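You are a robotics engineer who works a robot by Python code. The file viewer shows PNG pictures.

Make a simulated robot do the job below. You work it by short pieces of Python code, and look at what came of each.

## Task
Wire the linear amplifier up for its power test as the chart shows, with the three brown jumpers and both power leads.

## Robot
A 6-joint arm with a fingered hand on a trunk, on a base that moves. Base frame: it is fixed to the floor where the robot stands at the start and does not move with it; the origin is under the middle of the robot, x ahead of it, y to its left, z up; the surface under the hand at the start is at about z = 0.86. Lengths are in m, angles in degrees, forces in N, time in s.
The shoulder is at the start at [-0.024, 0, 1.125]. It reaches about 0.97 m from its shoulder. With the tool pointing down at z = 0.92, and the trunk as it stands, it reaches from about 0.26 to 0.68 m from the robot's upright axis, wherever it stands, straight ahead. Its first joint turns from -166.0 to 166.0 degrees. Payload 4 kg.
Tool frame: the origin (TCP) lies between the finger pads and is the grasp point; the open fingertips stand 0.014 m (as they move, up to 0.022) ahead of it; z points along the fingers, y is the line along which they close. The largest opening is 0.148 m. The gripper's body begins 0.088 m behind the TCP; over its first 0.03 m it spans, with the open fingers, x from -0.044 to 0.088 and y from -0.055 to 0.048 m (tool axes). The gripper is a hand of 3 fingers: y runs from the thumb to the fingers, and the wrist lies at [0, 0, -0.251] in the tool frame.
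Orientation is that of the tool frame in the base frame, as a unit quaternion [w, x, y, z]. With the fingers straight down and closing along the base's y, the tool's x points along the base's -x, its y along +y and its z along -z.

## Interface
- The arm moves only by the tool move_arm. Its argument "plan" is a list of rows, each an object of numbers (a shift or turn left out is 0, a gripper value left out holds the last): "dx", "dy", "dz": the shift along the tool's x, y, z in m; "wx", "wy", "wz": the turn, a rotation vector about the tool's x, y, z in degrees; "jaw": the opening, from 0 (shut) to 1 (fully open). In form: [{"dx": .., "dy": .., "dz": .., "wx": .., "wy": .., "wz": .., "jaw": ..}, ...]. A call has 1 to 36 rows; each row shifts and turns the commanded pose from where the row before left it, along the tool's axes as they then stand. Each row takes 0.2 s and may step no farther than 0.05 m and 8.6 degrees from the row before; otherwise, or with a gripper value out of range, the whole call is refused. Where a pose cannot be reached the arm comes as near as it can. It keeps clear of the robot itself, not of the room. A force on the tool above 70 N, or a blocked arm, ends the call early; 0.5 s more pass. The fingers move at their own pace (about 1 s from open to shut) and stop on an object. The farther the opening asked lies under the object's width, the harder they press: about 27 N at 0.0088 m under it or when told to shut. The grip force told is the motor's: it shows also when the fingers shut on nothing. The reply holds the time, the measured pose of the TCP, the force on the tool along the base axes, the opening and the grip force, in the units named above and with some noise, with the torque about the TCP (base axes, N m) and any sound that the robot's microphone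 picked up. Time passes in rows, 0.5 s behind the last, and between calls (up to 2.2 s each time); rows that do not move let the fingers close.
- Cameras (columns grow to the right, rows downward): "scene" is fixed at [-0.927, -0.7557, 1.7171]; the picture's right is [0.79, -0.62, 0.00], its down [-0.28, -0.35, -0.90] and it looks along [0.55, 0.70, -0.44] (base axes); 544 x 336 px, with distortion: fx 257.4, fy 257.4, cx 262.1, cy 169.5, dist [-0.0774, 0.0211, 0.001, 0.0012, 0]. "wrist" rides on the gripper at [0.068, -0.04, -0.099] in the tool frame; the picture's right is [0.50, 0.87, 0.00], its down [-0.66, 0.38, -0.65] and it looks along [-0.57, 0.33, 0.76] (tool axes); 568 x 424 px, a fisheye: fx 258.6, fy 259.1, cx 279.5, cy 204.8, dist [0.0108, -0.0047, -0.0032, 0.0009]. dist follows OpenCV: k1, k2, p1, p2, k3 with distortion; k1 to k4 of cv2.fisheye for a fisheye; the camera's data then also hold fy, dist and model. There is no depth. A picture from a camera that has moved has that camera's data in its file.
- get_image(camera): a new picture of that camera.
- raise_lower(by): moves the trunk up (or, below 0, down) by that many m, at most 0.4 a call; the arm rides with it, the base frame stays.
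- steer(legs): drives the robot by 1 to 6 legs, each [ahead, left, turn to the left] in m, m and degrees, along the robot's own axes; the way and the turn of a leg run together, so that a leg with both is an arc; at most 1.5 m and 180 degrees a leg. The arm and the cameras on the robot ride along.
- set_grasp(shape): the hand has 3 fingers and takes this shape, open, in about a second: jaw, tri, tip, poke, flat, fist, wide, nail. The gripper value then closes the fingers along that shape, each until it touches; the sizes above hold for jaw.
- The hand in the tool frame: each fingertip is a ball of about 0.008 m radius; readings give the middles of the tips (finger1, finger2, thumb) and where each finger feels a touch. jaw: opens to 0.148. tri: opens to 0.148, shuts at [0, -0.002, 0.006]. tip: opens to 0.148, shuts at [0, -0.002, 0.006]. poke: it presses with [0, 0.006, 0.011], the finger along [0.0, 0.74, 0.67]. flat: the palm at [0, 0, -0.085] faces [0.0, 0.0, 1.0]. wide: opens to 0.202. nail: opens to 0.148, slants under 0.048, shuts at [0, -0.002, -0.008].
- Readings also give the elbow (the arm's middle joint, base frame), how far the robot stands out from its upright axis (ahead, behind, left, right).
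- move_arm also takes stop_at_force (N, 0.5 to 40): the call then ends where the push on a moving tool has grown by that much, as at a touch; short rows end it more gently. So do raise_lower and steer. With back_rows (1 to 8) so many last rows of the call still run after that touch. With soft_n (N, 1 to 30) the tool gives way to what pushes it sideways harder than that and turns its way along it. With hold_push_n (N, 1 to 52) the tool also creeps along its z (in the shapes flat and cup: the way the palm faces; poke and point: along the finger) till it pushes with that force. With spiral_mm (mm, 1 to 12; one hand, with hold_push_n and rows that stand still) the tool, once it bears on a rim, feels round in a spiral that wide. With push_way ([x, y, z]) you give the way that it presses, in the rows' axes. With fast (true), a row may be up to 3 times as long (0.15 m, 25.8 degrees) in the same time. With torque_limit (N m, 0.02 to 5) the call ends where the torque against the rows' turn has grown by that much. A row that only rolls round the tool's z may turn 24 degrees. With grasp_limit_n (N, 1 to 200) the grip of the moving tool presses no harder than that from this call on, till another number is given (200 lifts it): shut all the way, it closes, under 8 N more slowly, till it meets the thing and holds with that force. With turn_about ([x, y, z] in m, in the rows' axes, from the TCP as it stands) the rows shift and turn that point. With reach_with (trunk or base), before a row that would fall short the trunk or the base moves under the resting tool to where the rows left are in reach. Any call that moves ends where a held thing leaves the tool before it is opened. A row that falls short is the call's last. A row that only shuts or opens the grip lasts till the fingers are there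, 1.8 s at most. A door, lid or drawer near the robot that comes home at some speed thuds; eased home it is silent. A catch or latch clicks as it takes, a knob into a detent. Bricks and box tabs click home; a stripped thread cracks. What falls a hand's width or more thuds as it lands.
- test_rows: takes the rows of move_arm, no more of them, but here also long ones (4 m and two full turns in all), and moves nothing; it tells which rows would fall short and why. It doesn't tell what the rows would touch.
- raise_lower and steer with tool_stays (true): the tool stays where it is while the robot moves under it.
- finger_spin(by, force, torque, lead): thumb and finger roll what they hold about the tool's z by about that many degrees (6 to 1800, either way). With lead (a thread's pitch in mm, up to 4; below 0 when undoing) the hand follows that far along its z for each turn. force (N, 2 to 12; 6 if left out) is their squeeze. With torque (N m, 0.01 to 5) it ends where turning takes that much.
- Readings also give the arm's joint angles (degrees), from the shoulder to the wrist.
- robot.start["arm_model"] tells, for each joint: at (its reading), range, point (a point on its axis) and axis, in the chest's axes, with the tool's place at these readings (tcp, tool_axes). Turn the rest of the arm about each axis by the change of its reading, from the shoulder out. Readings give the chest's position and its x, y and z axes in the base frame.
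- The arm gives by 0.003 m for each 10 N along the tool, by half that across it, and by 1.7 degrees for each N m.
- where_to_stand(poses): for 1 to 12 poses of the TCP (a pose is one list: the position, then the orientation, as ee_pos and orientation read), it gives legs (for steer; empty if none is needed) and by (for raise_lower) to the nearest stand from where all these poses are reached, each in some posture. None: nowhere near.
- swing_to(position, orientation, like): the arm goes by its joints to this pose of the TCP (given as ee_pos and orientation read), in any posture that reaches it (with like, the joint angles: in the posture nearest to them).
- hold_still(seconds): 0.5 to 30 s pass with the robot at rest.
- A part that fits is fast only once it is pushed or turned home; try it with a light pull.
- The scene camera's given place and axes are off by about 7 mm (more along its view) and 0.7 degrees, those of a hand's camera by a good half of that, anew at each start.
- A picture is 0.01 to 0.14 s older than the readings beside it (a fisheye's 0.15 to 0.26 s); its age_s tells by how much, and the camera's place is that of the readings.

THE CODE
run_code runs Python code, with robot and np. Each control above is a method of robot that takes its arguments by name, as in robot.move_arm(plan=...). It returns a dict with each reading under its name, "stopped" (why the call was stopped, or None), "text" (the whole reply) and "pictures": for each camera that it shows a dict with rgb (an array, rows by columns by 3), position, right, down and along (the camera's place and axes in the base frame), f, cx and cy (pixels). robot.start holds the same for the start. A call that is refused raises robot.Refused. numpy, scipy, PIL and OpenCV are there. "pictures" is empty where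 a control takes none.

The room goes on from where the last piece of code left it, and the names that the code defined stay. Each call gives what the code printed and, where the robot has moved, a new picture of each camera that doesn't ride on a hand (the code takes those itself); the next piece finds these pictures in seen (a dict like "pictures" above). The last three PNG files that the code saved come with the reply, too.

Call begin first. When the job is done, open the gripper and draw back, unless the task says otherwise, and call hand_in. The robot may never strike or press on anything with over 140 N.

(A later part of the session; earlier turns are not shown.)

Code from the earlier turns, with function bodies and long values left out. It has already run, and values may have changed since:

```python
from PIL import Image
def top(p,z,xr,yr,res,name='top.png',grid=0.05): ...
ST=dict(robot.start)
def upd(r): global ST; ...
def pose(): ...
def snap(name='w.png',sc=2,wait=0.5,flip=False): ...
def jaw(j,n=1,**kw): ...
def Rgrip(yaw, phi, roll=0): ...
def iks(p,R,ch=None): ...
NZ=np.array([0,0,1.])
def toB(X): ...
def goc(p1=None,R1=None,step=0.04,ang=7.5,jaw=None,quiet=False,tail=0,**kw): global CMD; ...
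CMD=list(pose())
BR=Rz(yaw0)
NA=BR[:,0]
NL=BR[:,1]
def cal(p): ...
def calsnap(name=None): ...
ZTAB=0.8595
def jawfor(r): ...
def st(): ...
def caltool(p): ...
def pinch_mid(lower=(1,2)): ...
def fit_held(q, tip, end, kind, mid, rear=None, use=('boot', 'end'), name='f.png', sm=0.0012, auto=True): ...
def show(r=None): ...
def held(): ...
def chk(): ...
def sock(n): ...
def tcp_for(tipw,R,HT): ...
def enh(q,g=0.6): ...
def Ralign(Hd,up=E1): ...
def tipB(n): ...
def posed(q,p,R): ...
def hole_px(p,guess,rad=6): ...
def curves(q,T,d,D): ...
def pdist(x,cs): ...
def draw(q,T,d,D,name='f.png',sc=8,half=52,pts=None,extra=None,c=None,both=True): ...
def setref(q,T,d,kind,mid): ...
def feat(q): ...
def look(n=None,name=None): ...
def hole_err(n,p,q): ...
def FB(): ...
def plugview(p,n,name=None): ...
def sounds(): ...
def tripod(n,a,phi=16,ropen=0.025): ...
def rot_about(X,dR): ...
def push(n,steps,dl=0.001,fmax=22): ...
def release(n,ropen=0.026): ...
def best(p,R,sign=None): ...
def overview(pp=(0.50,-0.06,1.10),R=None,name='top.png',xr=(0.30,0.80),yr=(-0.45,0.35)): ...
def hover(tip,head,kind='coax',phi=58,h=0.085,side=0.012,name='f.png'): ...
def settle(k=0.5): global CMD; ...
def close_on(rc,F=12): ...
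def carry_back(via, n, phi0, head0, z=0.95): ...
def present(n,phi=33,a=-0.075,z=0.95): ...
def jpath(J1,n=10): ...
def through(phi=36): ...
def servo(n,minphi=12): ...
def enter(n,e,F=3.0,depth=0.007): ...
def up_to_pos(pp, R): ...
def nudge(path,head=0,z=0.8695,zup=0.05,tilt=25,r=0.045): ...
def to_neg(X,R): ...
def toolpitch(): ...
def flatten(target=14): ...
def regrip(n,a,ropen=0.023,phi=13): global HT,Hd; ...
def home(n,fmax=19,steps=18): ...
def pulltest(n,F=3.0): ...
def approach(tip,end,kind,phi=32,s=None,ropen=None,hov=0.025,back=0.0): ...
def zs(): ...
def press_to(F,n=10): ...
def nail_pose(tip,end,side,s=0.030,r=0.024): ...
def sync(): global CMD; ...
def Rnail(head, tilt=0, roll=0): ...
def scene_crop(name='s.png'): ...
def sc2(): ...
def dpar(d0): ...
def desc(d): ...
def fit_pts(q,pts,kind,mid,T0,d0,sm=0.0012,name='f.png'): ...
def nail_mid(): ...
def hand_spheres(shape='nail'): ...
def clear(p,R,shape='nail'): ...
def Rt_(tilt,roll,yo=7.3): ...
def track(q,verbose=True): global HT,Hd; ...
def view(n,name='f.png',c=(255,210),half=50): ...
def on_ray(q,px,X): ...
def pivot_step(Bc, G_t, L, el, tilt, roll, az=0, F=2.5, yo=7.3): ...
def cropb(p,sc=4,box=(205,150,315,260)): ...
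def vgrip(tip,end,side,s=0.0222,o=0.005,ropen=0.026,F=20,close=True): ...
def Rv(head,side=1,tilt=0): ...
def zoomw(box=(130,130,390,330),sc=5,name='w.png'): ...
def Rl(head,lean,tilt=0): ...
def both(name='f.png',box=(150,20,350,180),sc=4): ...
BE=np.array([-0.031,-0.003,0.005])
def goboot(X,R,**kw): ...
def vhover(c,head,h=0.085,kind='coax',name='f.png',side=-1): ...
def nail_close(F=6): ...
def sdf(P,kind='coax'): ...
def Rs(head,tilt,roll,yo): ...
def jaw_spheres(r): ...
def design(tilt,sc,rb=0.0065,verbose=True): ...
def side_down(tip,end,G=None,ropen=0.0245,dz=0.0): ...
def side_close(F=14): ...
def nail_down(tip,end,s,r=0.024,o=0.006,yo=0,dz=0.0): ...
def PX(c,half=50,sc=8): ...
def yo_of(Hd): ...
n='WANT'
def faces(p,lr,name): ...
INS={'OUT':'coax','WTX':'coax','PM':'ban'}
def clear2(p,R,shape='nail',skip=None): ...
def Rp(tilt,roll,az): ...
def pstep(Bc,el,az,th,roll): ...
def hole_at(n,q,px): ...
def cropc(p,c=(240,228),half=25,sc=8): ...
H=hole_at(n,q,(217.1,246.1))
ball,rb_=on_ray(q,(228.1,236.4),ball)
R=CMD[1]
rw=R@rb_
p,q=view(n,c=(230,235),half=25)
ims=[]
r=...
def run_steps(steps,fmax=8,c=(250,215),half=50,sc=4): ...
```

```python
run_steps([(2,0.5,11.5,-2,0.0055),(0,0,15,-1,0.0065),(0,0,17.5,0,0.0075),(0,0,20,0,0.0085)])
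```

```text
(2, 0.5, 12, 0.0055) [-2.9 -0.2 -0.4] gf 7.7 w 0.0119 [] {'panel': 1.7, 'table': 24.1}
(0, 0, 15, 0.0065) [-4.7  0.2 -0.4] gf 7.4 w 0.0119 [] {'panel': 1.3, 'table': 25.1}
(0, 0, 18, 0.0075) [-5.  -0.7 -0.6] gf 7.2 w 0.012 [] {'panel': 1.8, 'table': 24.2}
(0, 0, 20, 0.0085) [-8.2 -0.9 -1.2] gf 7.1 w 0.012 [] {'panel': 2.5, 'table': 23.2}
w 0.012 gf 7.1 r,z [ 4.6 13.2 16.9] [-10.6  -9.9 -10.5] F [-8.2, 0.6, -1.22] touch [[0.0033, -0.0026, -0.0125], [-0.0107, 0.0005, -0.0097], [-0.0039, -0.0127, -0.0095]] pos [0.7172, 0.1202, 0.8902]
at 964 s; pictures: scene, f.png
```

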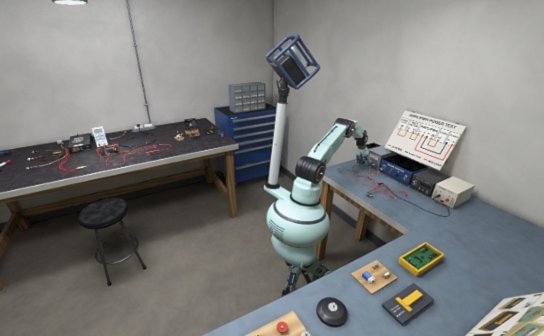

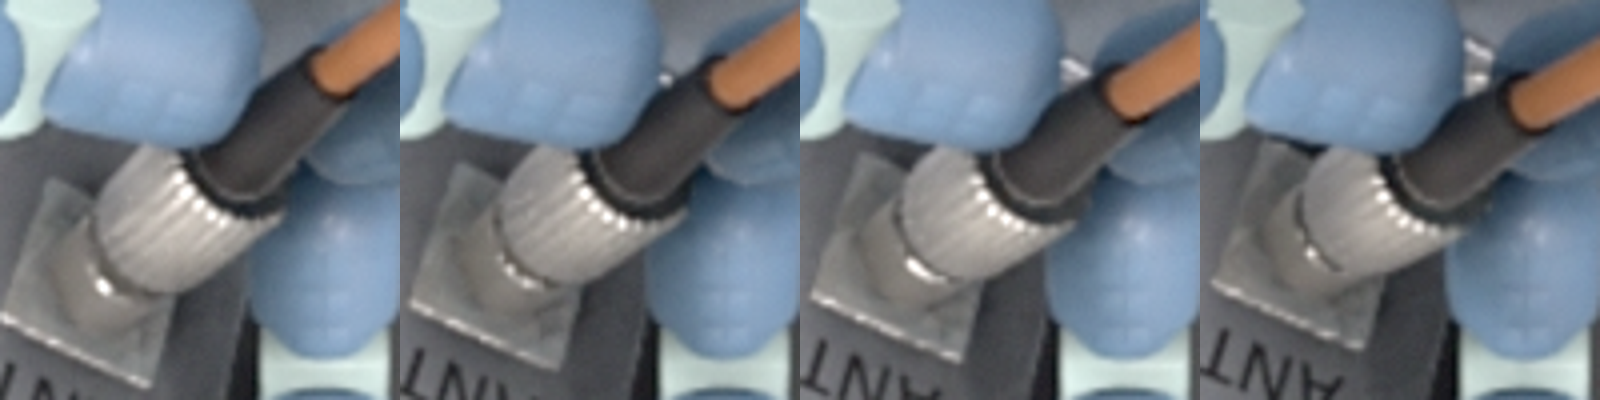

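```python
def drive(adv,th,thmax=27,ro=0,steps=9,fmax=18,dth=1.2):
    ims=[];snapd=False
    for i in range(steps):
        adv+=0.001;th=min(thmax,th+dth)
        P,R=pstep(H+adv*NA,0,0,th,ro)
        goc(P,R,quiet=True,step=0.001,ang=1.3,tail=1);sd=sounds()
        p=snap(None);sd+=sounds();snapd|=any('snap' in x for x in sd);ims.append(cropc(p,(255,210),50,4))
        print(round(adv,4),round(th,1),FB(),'gf',ST['grip_force'],'w',ST['width'],sd,clear2(*pose(),skip=n))
        if not held() or FB()[0]<-(14 if snapd else fmax): st();break
    Image.fromarray(np.hstack(ims[-4:])).save('f.png');return adv,th,snapd
jaw(0.0,1,grasp_limit_n=9)
adv,th,snapd=drive(0.0085,20)
```

```text
0.0095 21.2 [-10.1  -0.6  -1.8] gf 8.6 w 0.0102 [] {'panel': 3.8, 'table': 21.6}
0.0105 22.4 [-11.2   0.3  -1.4] gf 9.4 w 0.0103 [] {'panel': 5.6, 'table': 20.2}
0.0115 23.6 [-13.1  -0.7  -2. ] gf 9.2 w 0.0103 [] {'panel': 6.2, 'table': 20.1}
0.0125 24.8 [-13.8   0.6  -2.5] gf 9.4 w 0.0106 [] {'panel': 7.1, 'table': 20.3}
0.0135 26.0 [-17.4  -2.7  -3. ] gf 9.3 w 0.0102 [] {'panel': 8.0, 'table': 18.8}
0.0145 27 [-18.6  -2.5  -4.1] gf 9.1 w 0.0101 [] {'panel': 8.7, 'table': 18.8}
w 0.0101 gf 9.1 r,z [ 3.7 11.2 14.7] [ -9.9 -10.  -10.4] F [-18.76, 0.78, -4.12] touch [[-0.0012, 0.0007, -0.0116], [-0.0085, 0.0032, -0.0103], [-0.0041, -0.0126, -0.0088]] pos [0.7206, 0.1171, 0.8901]
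at 972 s; pictures: scene, f.png
```

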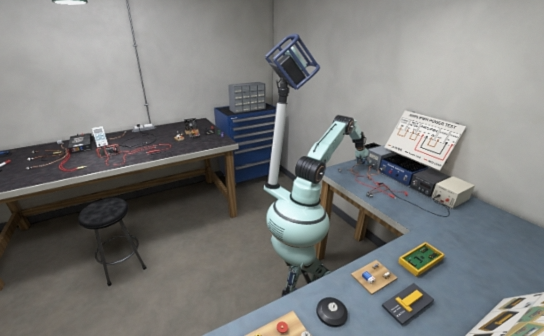

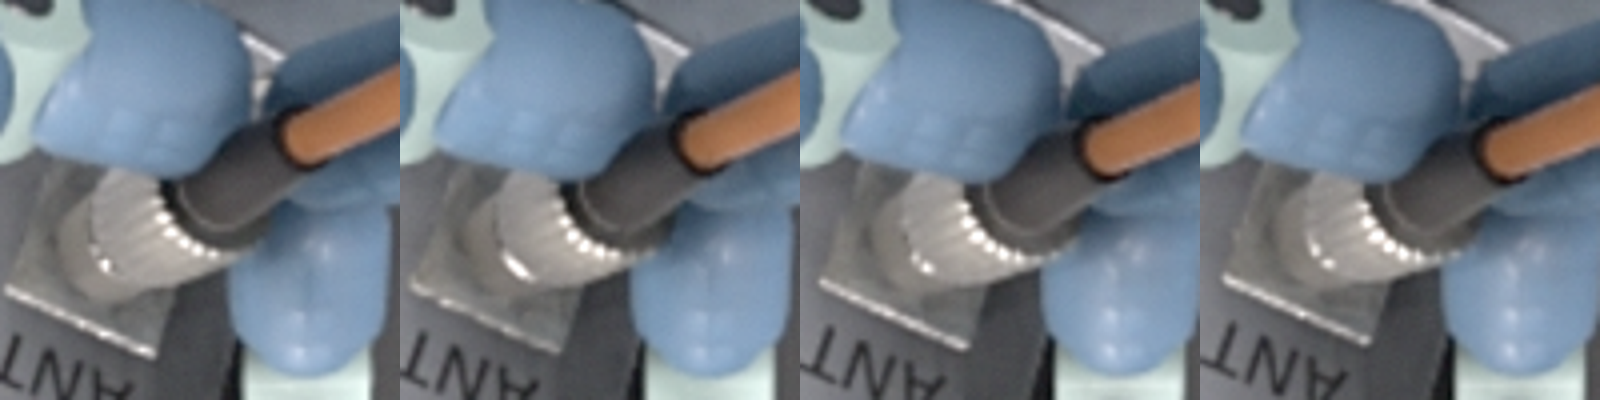

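```python
ims=[]
for i in range(4):
    goc(CMD[0]+[0,0,-0.0006],quiet=True,step=0.001,tail=1);sd=sounds();p=snap(None);ims.append(cropc(p,(255,210),50,4));print(FB(),sd+sounds(),ST['grip_force'],toB(pose()[0]))
    if sd or FB()[2]>0.5: break
Image.fromarray(np.hstack(ims[-4:])).save('f.png')
```

```text
[-18.1  -2.7  -2.8] [] 9.1 [-0.041   0.2051  0.8898]
[-16.6  -1.2  -1.3] [] 9.2 [-0.0412  0.2051  0.8899]
[-16.6  -1.4  -2. ] [] 8.6 [-0.0412  0.205   0.8899]
[-16.7  -1.6  -2. ] [] 9.4 [-0.0412  0.205   0.8898]
at 976 s; pictures: scene, f.png
```

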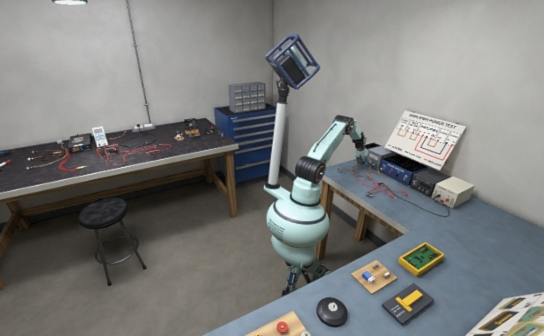

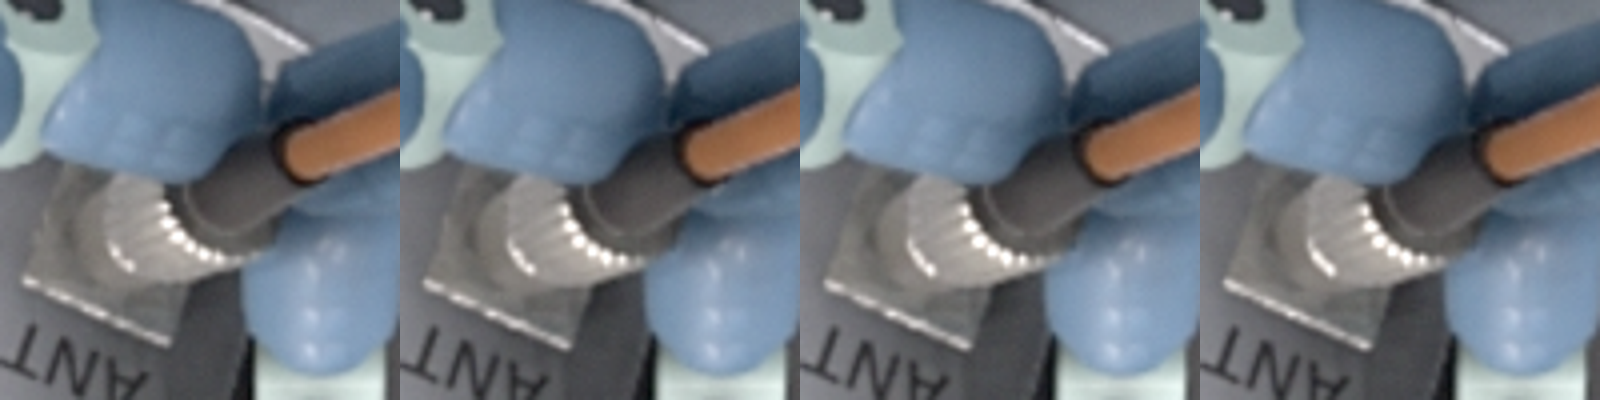

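```python
ims=[];snapd=False
for i in range(6):
    f=FB()
    goc(CMD[0]+0.0008*NA+np.clip(f[2]*0.0003,-0.0006,0.0006)*NZ,quiet=True,step=0.001,tail=1);sd=sounds();p=snap(None);sd+=sounds();ims.append(cropc(p,(255,210),50,4));print(FB(),sd,ST['grip_force'],toB(pose()[0]),clear2(*pose(),skip=n))
    snapd|=any('snap' in x for x in sd)
    if snapd or FB()[0]<-24 or not held(): break
Image.fromarray(np.hstack(ims[-4:])).save('f.png')
```

```text
[-10.8  -1.8  -2.3] [] 8.5 [-0.0384  0.2054  0.8888] {'panel': 6.3, 'table': 17.5}
[-11.1  -2.   -2. ] ['heard: snap'] 8.7 [-0.0377  0.2043  0.8878] {'panel': 5.6, 'table': 16.5}
at 979 s; pictures: scene, f.png
```

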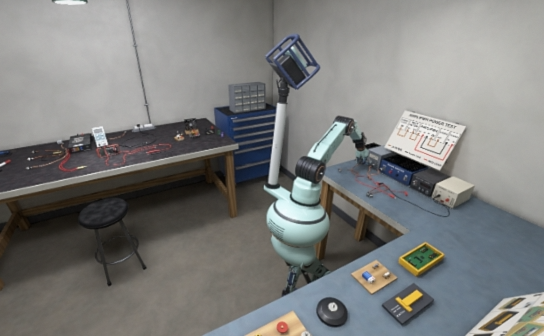

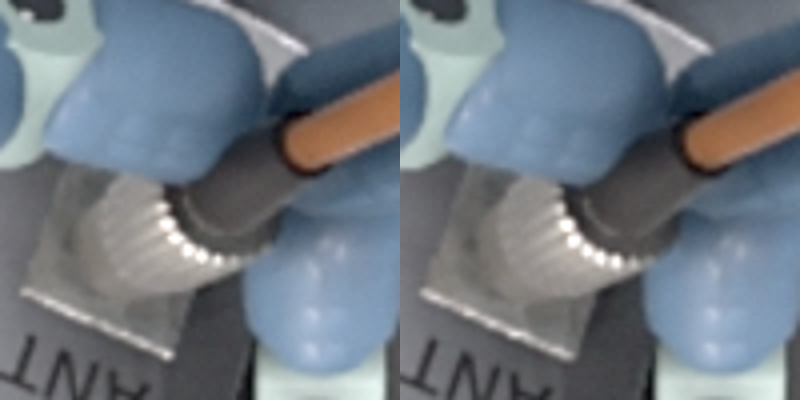

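```python
def seat(F=16):
    for i in range(4):
        goc(CMD[0]+0.0008*NA,quiet=True,step=0.001,tail=2);print('seat',FB(),sounds(),toB(pose()[0]))
        if FB()[0]<-F: break
def unload():
    for i in range(5):
        f=FB()
        if np.abs(f).max()<1.2: break
        goc(CMD[0]+BR@(f*np.array([0.0004,0.0003,0.0003])),quiet=True,step=0.002,tail=2)
    print('unloaded',FB())
def pull(F=3):
    x0=toB(pose()[0])[0]
    for i in range(8):
        goc(CMD[0]-0.0007*NA,step=0.002,tail=2,quiet=True)
        if FB()[0]>F: break
    print('pull',FB(),'moved %.1f'%((toB(pose()[0])[0]-x0)*1000),sounds())
def nail_release(n,w1=None):
    jaw((ST['width']+0.007 if w1 is None else w1)/0.148,3);print('loose',FB(),clear2(*pose(),skip=n),ST['touch'])
    goc(CMD[0]-0.013*NA,quiet=True,step=0.003,stop_at_force=4);print(FB())
    jaw(jawfor(0.020),2);print(clear2(*pose(),skip=n),ST['touch'])
    goc(CMD[0]-0.004*NA+[0,0,0.018],quiet=True,step=0.004,stop_at_force=3)
    goc(CMD[0]-0.015*NA+[0,0,0.03],quiet=True,step=0.008,stop_at_force=3);print(FB())
    jaw(0.5,2)
    p=calsnap('w.png');plugview(p,n,'f.png');return p
seat();unload();pull();unload();INS['WANT']='coax'
p=nail_release(n)
```

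```text
seat [-12.9  -1.9  -2.3] [] [-0.0376  0.2045  0.8879]
seat [-12.4  -2.6  -2.4] [] [-0.0376  0.2046  0.8879]
seat [-14.6  -2.1  -2.7] [] [-0.0374  0.2045  0.8877]
seat [-16.6  -1.3  -2.8] [] [-0.0361  0.2058  0.8868]
unloaded [-0.5  0.3 -0.9]
t 991.4 pos [0.7176, 0.1189, 0.8845] F [0.57, -0.37, -1.84] w 0.0001 gf 6.2 J [-12.4, 52.5, 0.0, 65.9, -22.0, 30.8, -57.1] stopped in row 3: the held thing left the tool; the commanded pose is 
   err mm [0. 0. 0.] deg [0. 0. 0.]
pull [-0.1 -0.2 -1. ] moved -5.3 []
unloaded [-0.1 -0.2 -1. ]
Traceback (most recent call last):
  File "code165", line 27, in <module>
    p=nail_release(n)
  File "code165", line 19, in nail_release
    jaw((ST['width']+0.007 if w1 is None else w1)/0.148,3);print('loose',FB(),clear2(*pose(),skip=n),ST['touch'])
                                                                                                     ~~^^^^^^^^^
KeyError: 'touch'
at 994 s; pictures: scene
```

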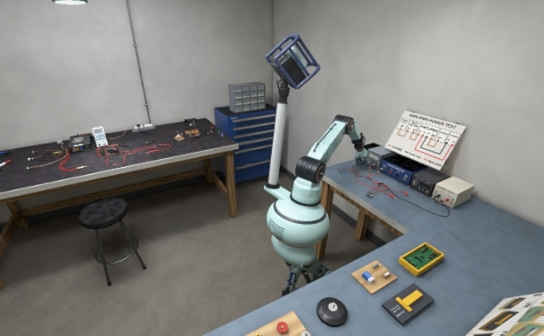

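```python
st();print(clear2(*pose(),skip=n));p=zoomw((170,110,400,300),4)
```

```text
w 0.0074 gf 0.1 r,z [11.  11.2 11.7] [-8.3 -7.4 -7.5] F [-0.15, -0.03, -0.65] touch None pos [0.7165, 0.1207, 0.887]  
{'panel': 13.2, 'table': 12.5}
at 995 s; pictures: scene, w.png
```

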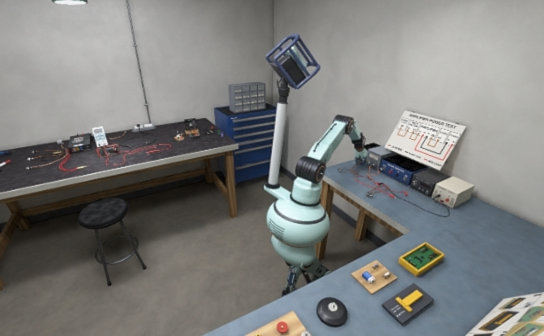

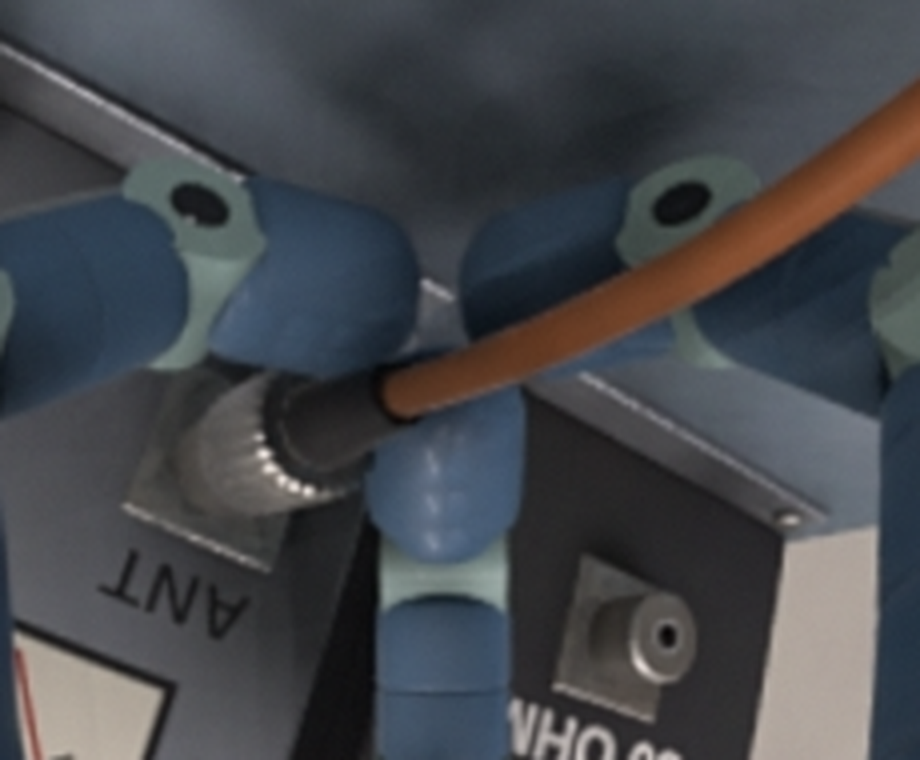

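```python
def nail_out(n,dl=0.006):
    jaw(jawfor(0.022),2);print(clear2(*pose(),skip=n),ST.get('touch'))
    goc(CMD[0]-0.006*NA+dl*NL+[0,0,0.004],quiet=True,step=0.004,stop_at_force=3)
    goc(CMD[0]-0.002*NA+[0,0,0.02],quiet=True,step=0.004,stop_at_force=3);print(FB(),ST.get('touch'))
    goc(CMD[0]-0.015*NA+[0,0,0.025],quiet=True,step=0.008,stop_at_force=3);print(FB(),ST.get('touch'))
    jaw(0.5,2)
    p=calsnap('w.png');plugview(p,n,'f.png');return p
def nail_release(n,w1=None):
    jaw((ST['width']+0.007 if w1 is None else w1)/0.148,3);print('loose',FB(),clear2(*pose(),skip=n),ST.get('touch'))
    goc(CMD[0]-0.011*NA,quiet=True,step=0.003,stop_at_force=4);print(FB())
    return nail_out(n,0.002)
p=nail_out(n)
```

```text
{'panel': 5.4, 'table': 8.2, 'WTX': 10.6} None
[ 0.3 -0.2  0.1] None
[ 0.  -1.3 -0.2] None
at 1002 s; pictures: scene, w.png, f.png
```

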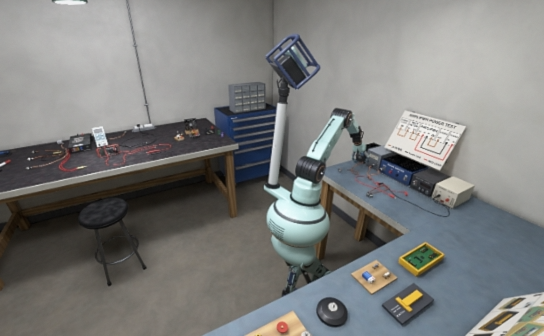

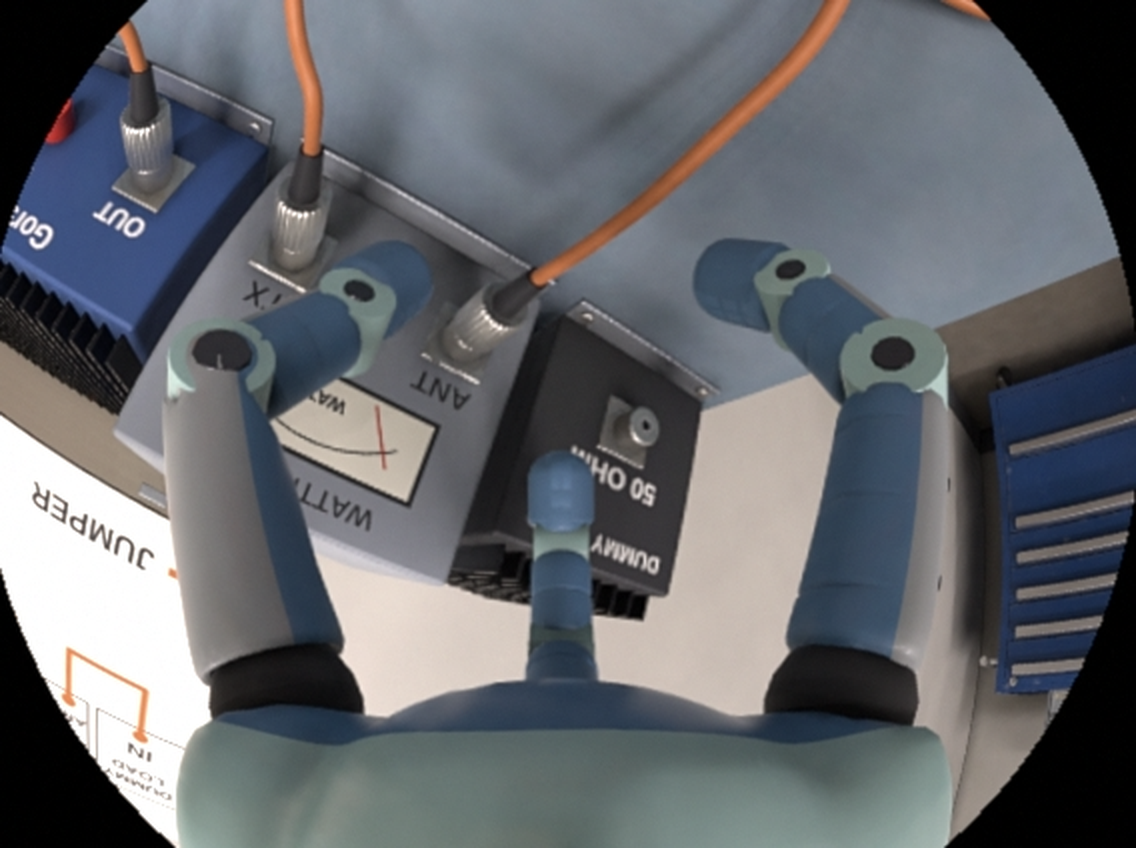

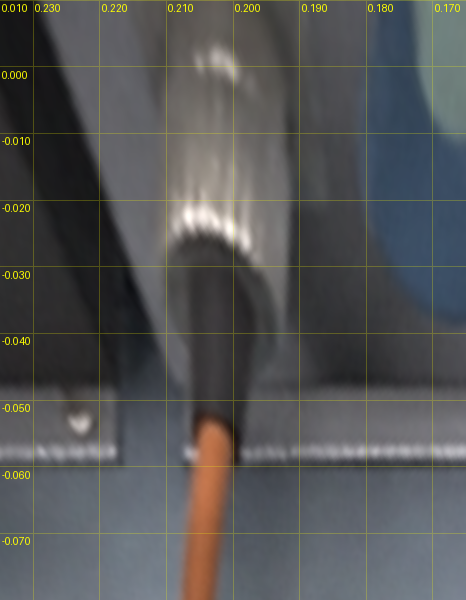

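```python
goc(CMD[0]-0.04*NA+[0,0,0.04],Rnail(-10),quiet=True)
goc([0.53,0.16,1.0],Rgrip(-10,95,120),quiet=True,jaw=1.0)
p=calsnap('w.png');top(p,ZTAB+0.0086,(0.38,0.72),(-0.05,0.33),0.00035,'top.png',0.02);
```

```text
at 1005 s; pictures: scene, w.png, top.png
```

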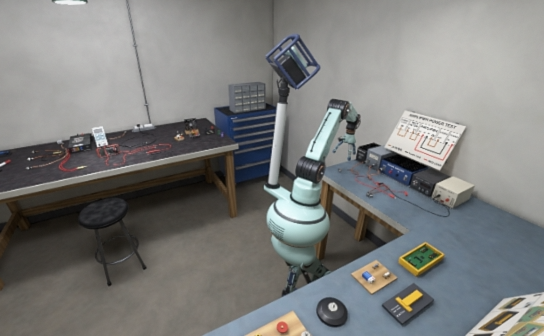

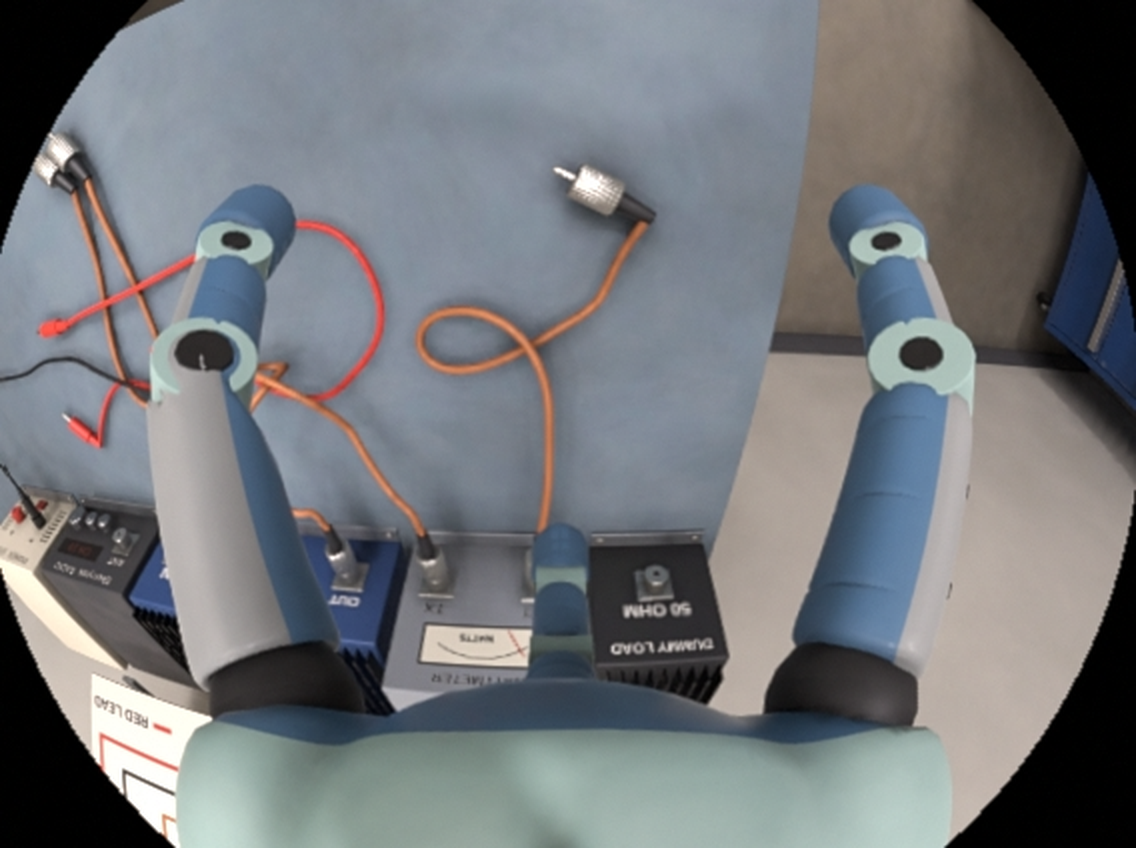

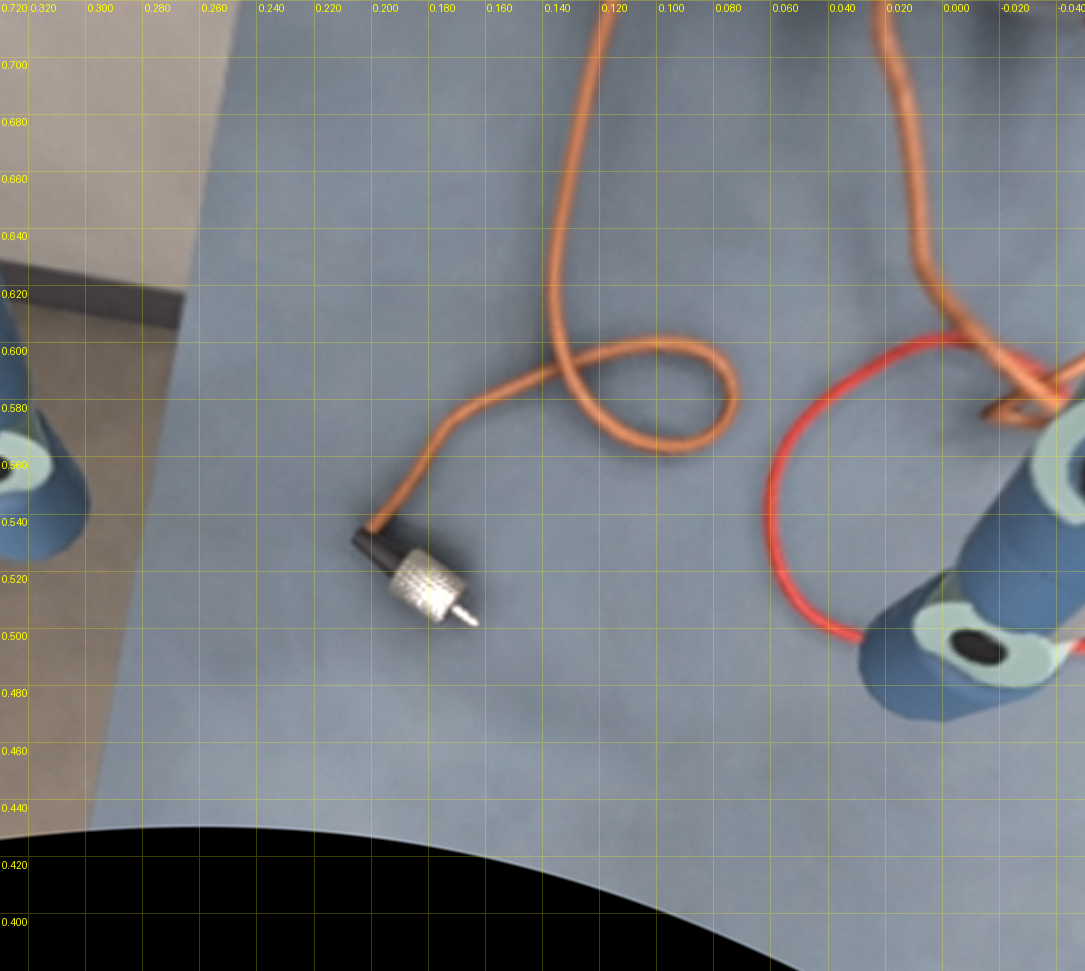

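```python
upd(robot.set_grasp(shape='jaw'))
for h in (234,150,60,0): print(h,iks([0.53,0.19,0.88],Rv(h))[0])
p=vhover((0.515,0.18),234,side=1)
```

```text
234 (array([ -19.,   42.,    0.,   84.,   -3.,   46., -123.]), 49.0)
150 (array([-19.,  42.,   0.,  84.,  -3.,  46., -39.]), 63.0)
60 (array([-19.,  42.,   0.,  84.,  -3.,  46.,  51.]), 63.0)
0 (array([-19.,  42.,   0.,  84.,  -3.,  46., 111.]), 61.0)
at 1010 s; pictures: scene, w.png, f.png
```

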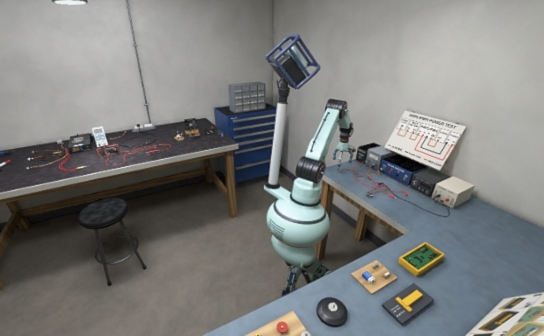

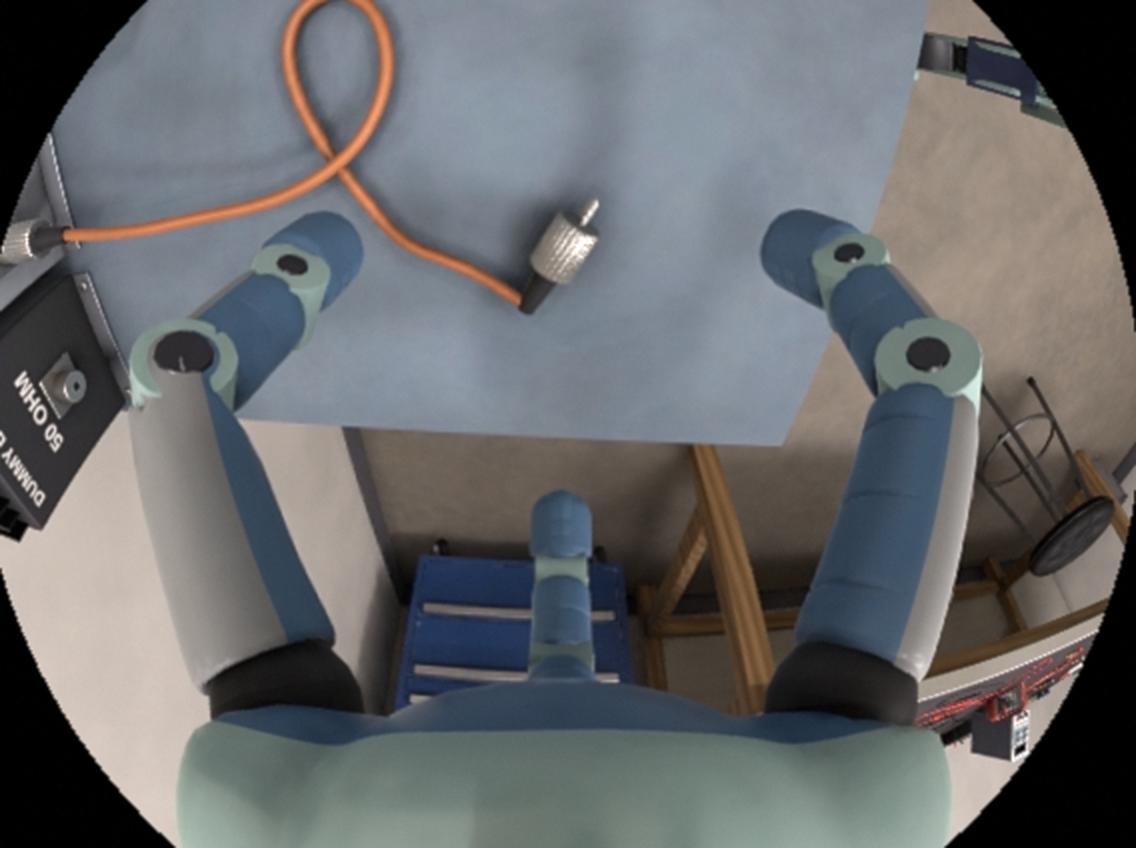

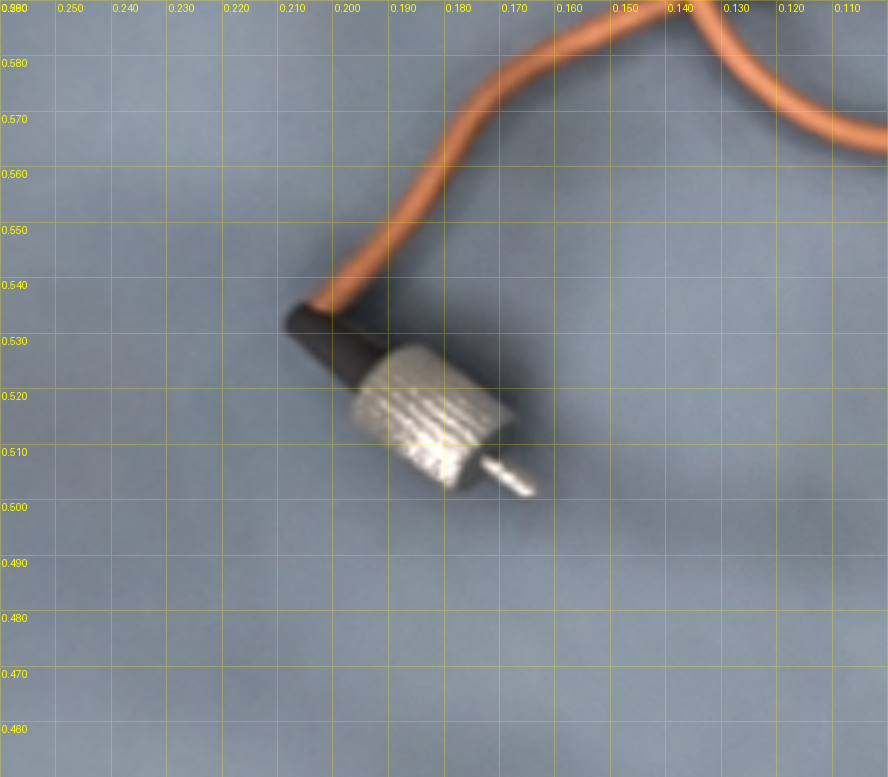

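```python
X,R,head=vgrip((0.501,0.1638),(0.533,0.207),1)
goc(CMD[0]+[0,0,-0.0007],quiet=True)
jaw(0.0,4,grasp_limit_n=11);st()
goc(CMD[0]+[0,0,0.012],quiet=True,step=0.006,tail=1);chk()
goboot([0.535,0.20,0.882],Rv(185),step=0.008,ang=6)
goboot([0.53,0.205,0.882],Rv(135),step=0.008,ang=6)
goboot([0.535,0.22,0.882],Rv(80),step=0.008,ang=6)
goboot([0.56,0.225,0.882],Rv(30),step=0.008,ang=6)
goboot([0.63,0.205,0.88],Rv(-5),step=0.008,ang=6)
p=snap('w.png');st()
```

```text
-126.52885536698521 (array([ -19.,   40.,    0.,   89.,   -4.,   43., -122.]), 50.0)
t 1018.6 pos [0.5075, 0.1842, 0.8746] F [0.8, -0.2, 0.7] w 0.0357 gf 0.0 J [-19.3, 39.9, 0.0, 89.9, -3.6, 43.1, -121.7] stopped in row 22: the force on the tool changed by as much as was ask
   err mm [0. 0. 0.] deg [0. 0. 0.]
off mm [-2.7 -0.4  1.1] tips z [0.8682 0.8697 0.8685]
w 0.0357 gf 0.0 r,z [25.  25.7 26. ] [6.4 5.  6.1] F [0.8, -0.2, 0.7] touch [None, None, [0.0, -0.0279, 0.015]] pos [0.5075, 0.1842, 0.8746] stopped in row 22: the force on the tool changed by as much as was asked; the commanded pose now lies on the row's line, as far along as the tool got 
w 0.0197 gf 11.3 r,z [18.  17.8 15.6] [5.  5.7 4.7] F [0.28, 0.18, 0.76] touch [[0.0108, 0.0065, 0.0051], [-0.0113, 0.0054, 0.0064], [-0.0005, -0.0105, 0.0044]] pos [0.5084, 0.1852, 0.8765]  
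w 0.0195 gf 11.2 r,z [17.4 16.6 17.6] [4.1 6.6 5.9] F [0.01, -0.35, 0.18] touch [[0.0115, 0.0067, 0.0058], [-0.0107, 0.0044, 0.006], [-0.0013, -0.011, 0.0051]] pos [0.6615, 0.1996, 0.888]
at 1034 s; pictures: scene, f.png, w.png
```

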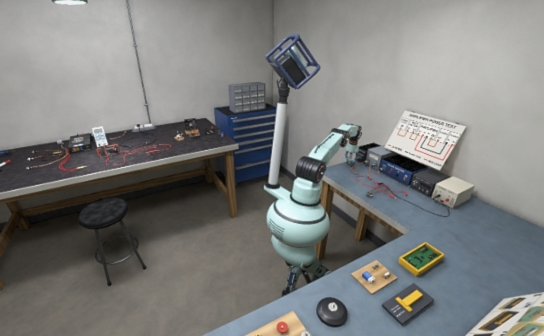

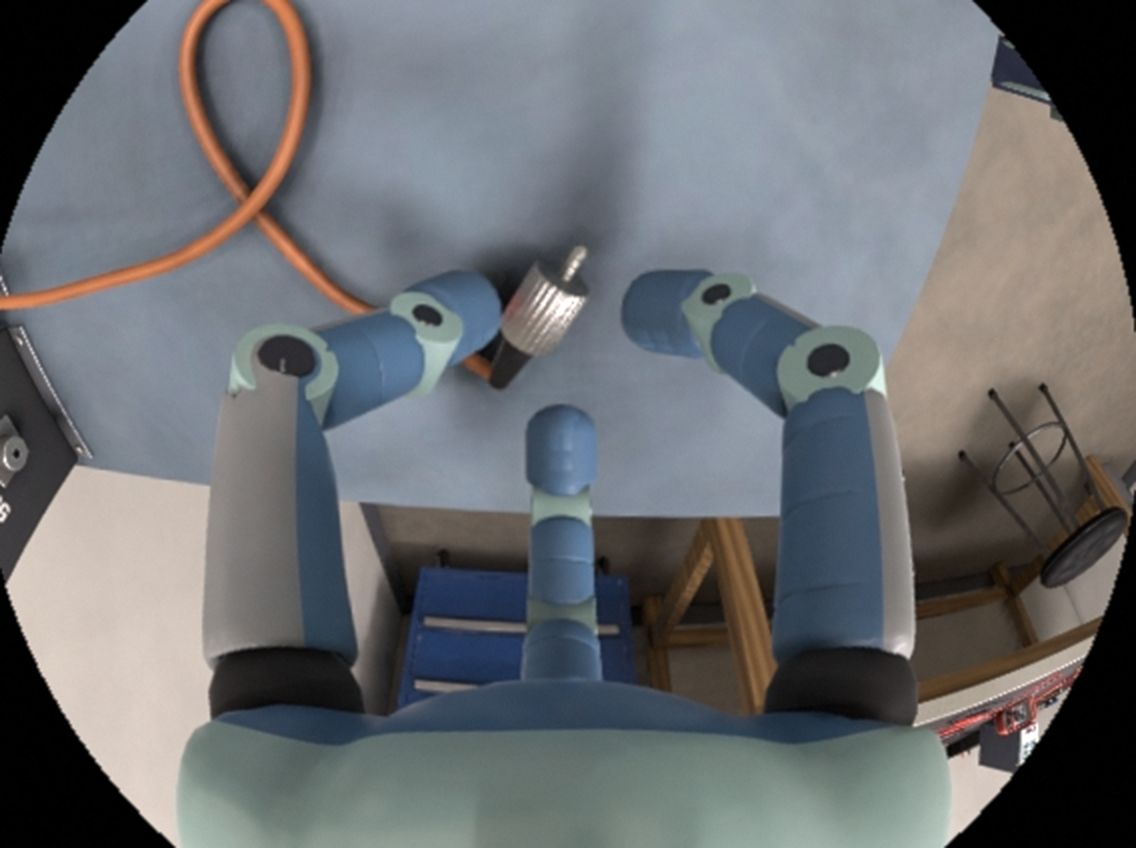

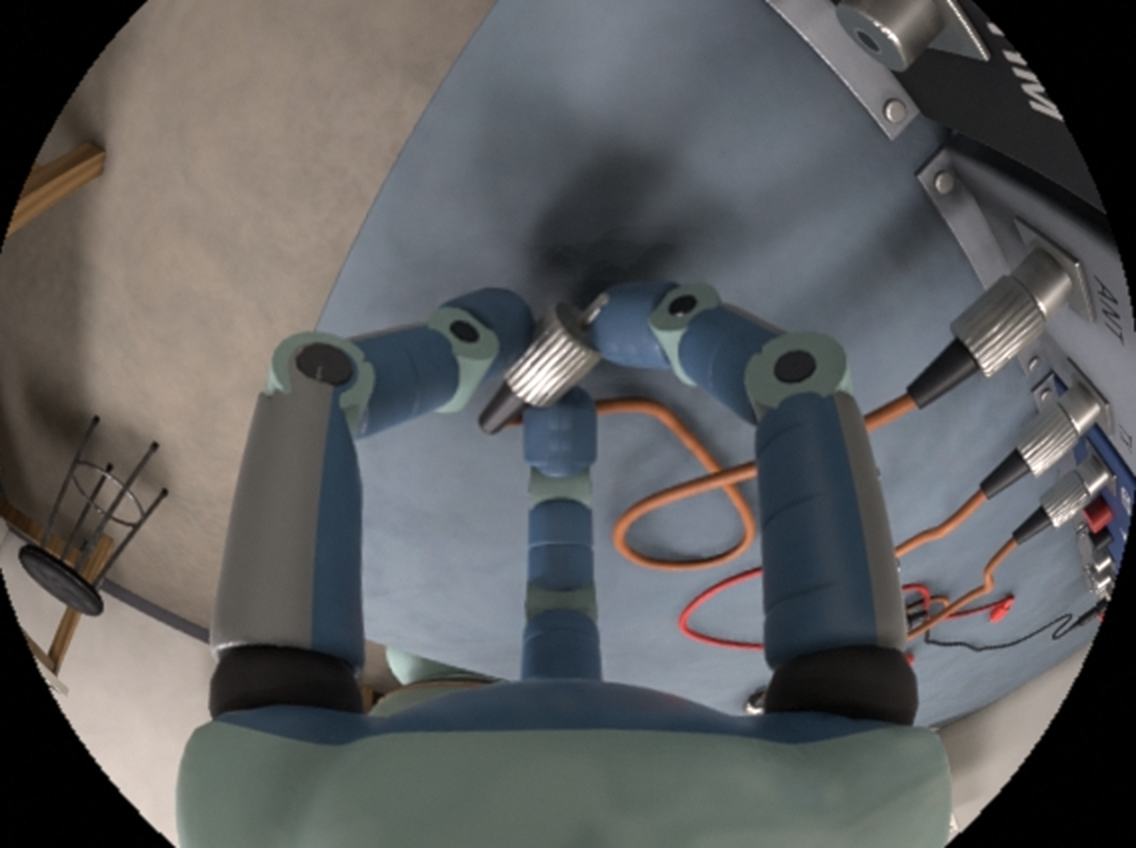

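```python
top(cal(p),ZTAB+0.004,(0.48,0.76),(0.0,0.30),0.0003,'top.png',0.02);print(CMD[0]+CMD[1]@BE)
```

```text
[0.63  0.205 0.88 ]
at 1034 s; pictures: top.png
```

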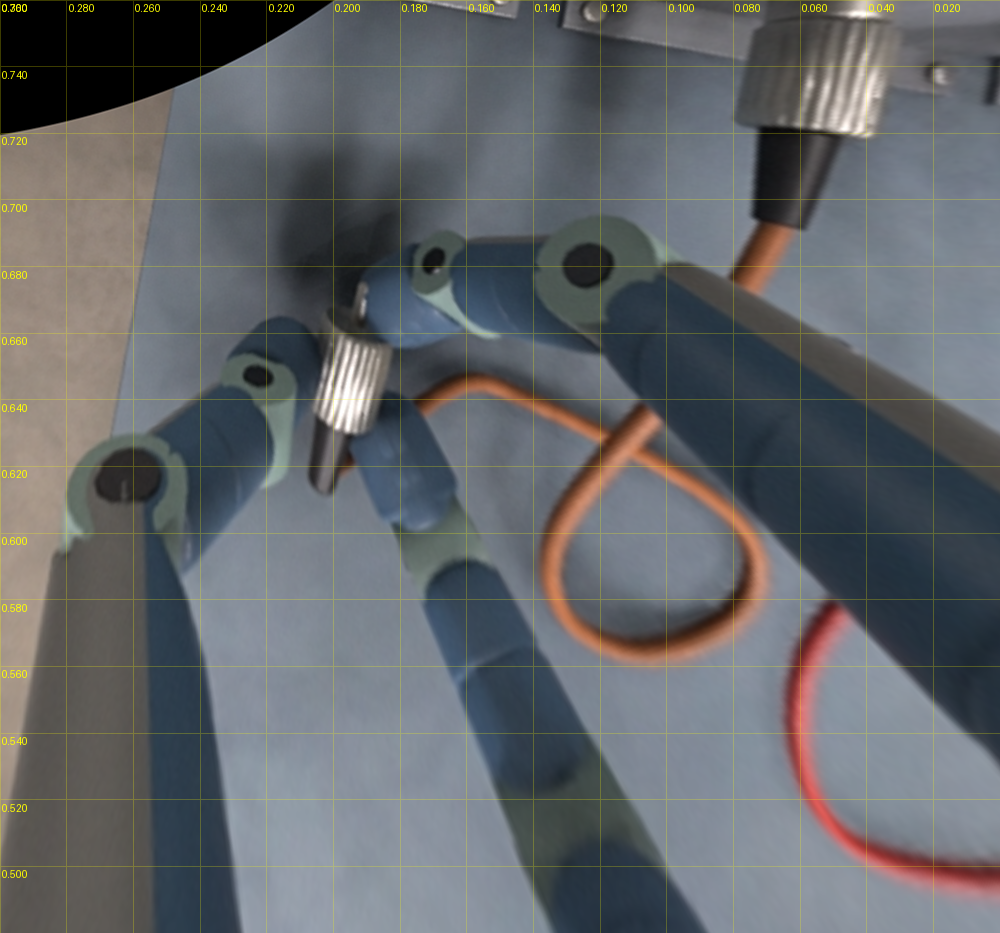

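```python
goboot([0.615,0.19,0.875],Rv(52),step=0.008,ang=5)
goc(CMD[0]+[0,0,-0.012],quiet=True,step=0.0015,stop_at_force=2);st()
jaw(jawfor(0.026),4);goc(CMD[0]+[0,0,0.05],quiet=True,step=0.01)
upd(robot.set_grasp(shape='nail'))
goc([0.60,0.19,0.96],Rv(110),quiet=True);goc([0.60,0.19,0.96],Rv(180),quiet=True)
p=vhover((0.63,0.21),30);print(ST['joint angles'])
```

```text
t 1038.4 pos [0.6381, 0.2115, 0.8755] F [0.3, 0.1, -0.7] w 0.0199 gf 10.8 J [-18.0, 61.4, 0.0, 44.4, -2.8, 66.8, 57.1] stopped in row 7: the force on the tool changed by as much as was aske
   err mm [0. 0. 0.] deg [0. 0. 0.]
w 0.0199 gf 10.8 r,z [17.4 16.6 17.6] [4.1 6.6 5.9] F [0.3, 0.1, -0.7] touch [[0.0102, 0.0073, 0.0046], [-0.0106, 0.0061, 0.006], [-0.0004, -0.0119, 0.0057]] pos [0.6381, 0.2115, 0.8755] stopped in row 7: the force on the tool changed by as much as was asked; the commanded pose now lies on the row's line, as far along as the tool got 
[-18.4, 54.4, 0.0, 47.4, -2.7, 71.2, -101.0]
at 1049 s; pictures: scene, w.png, f.png
```

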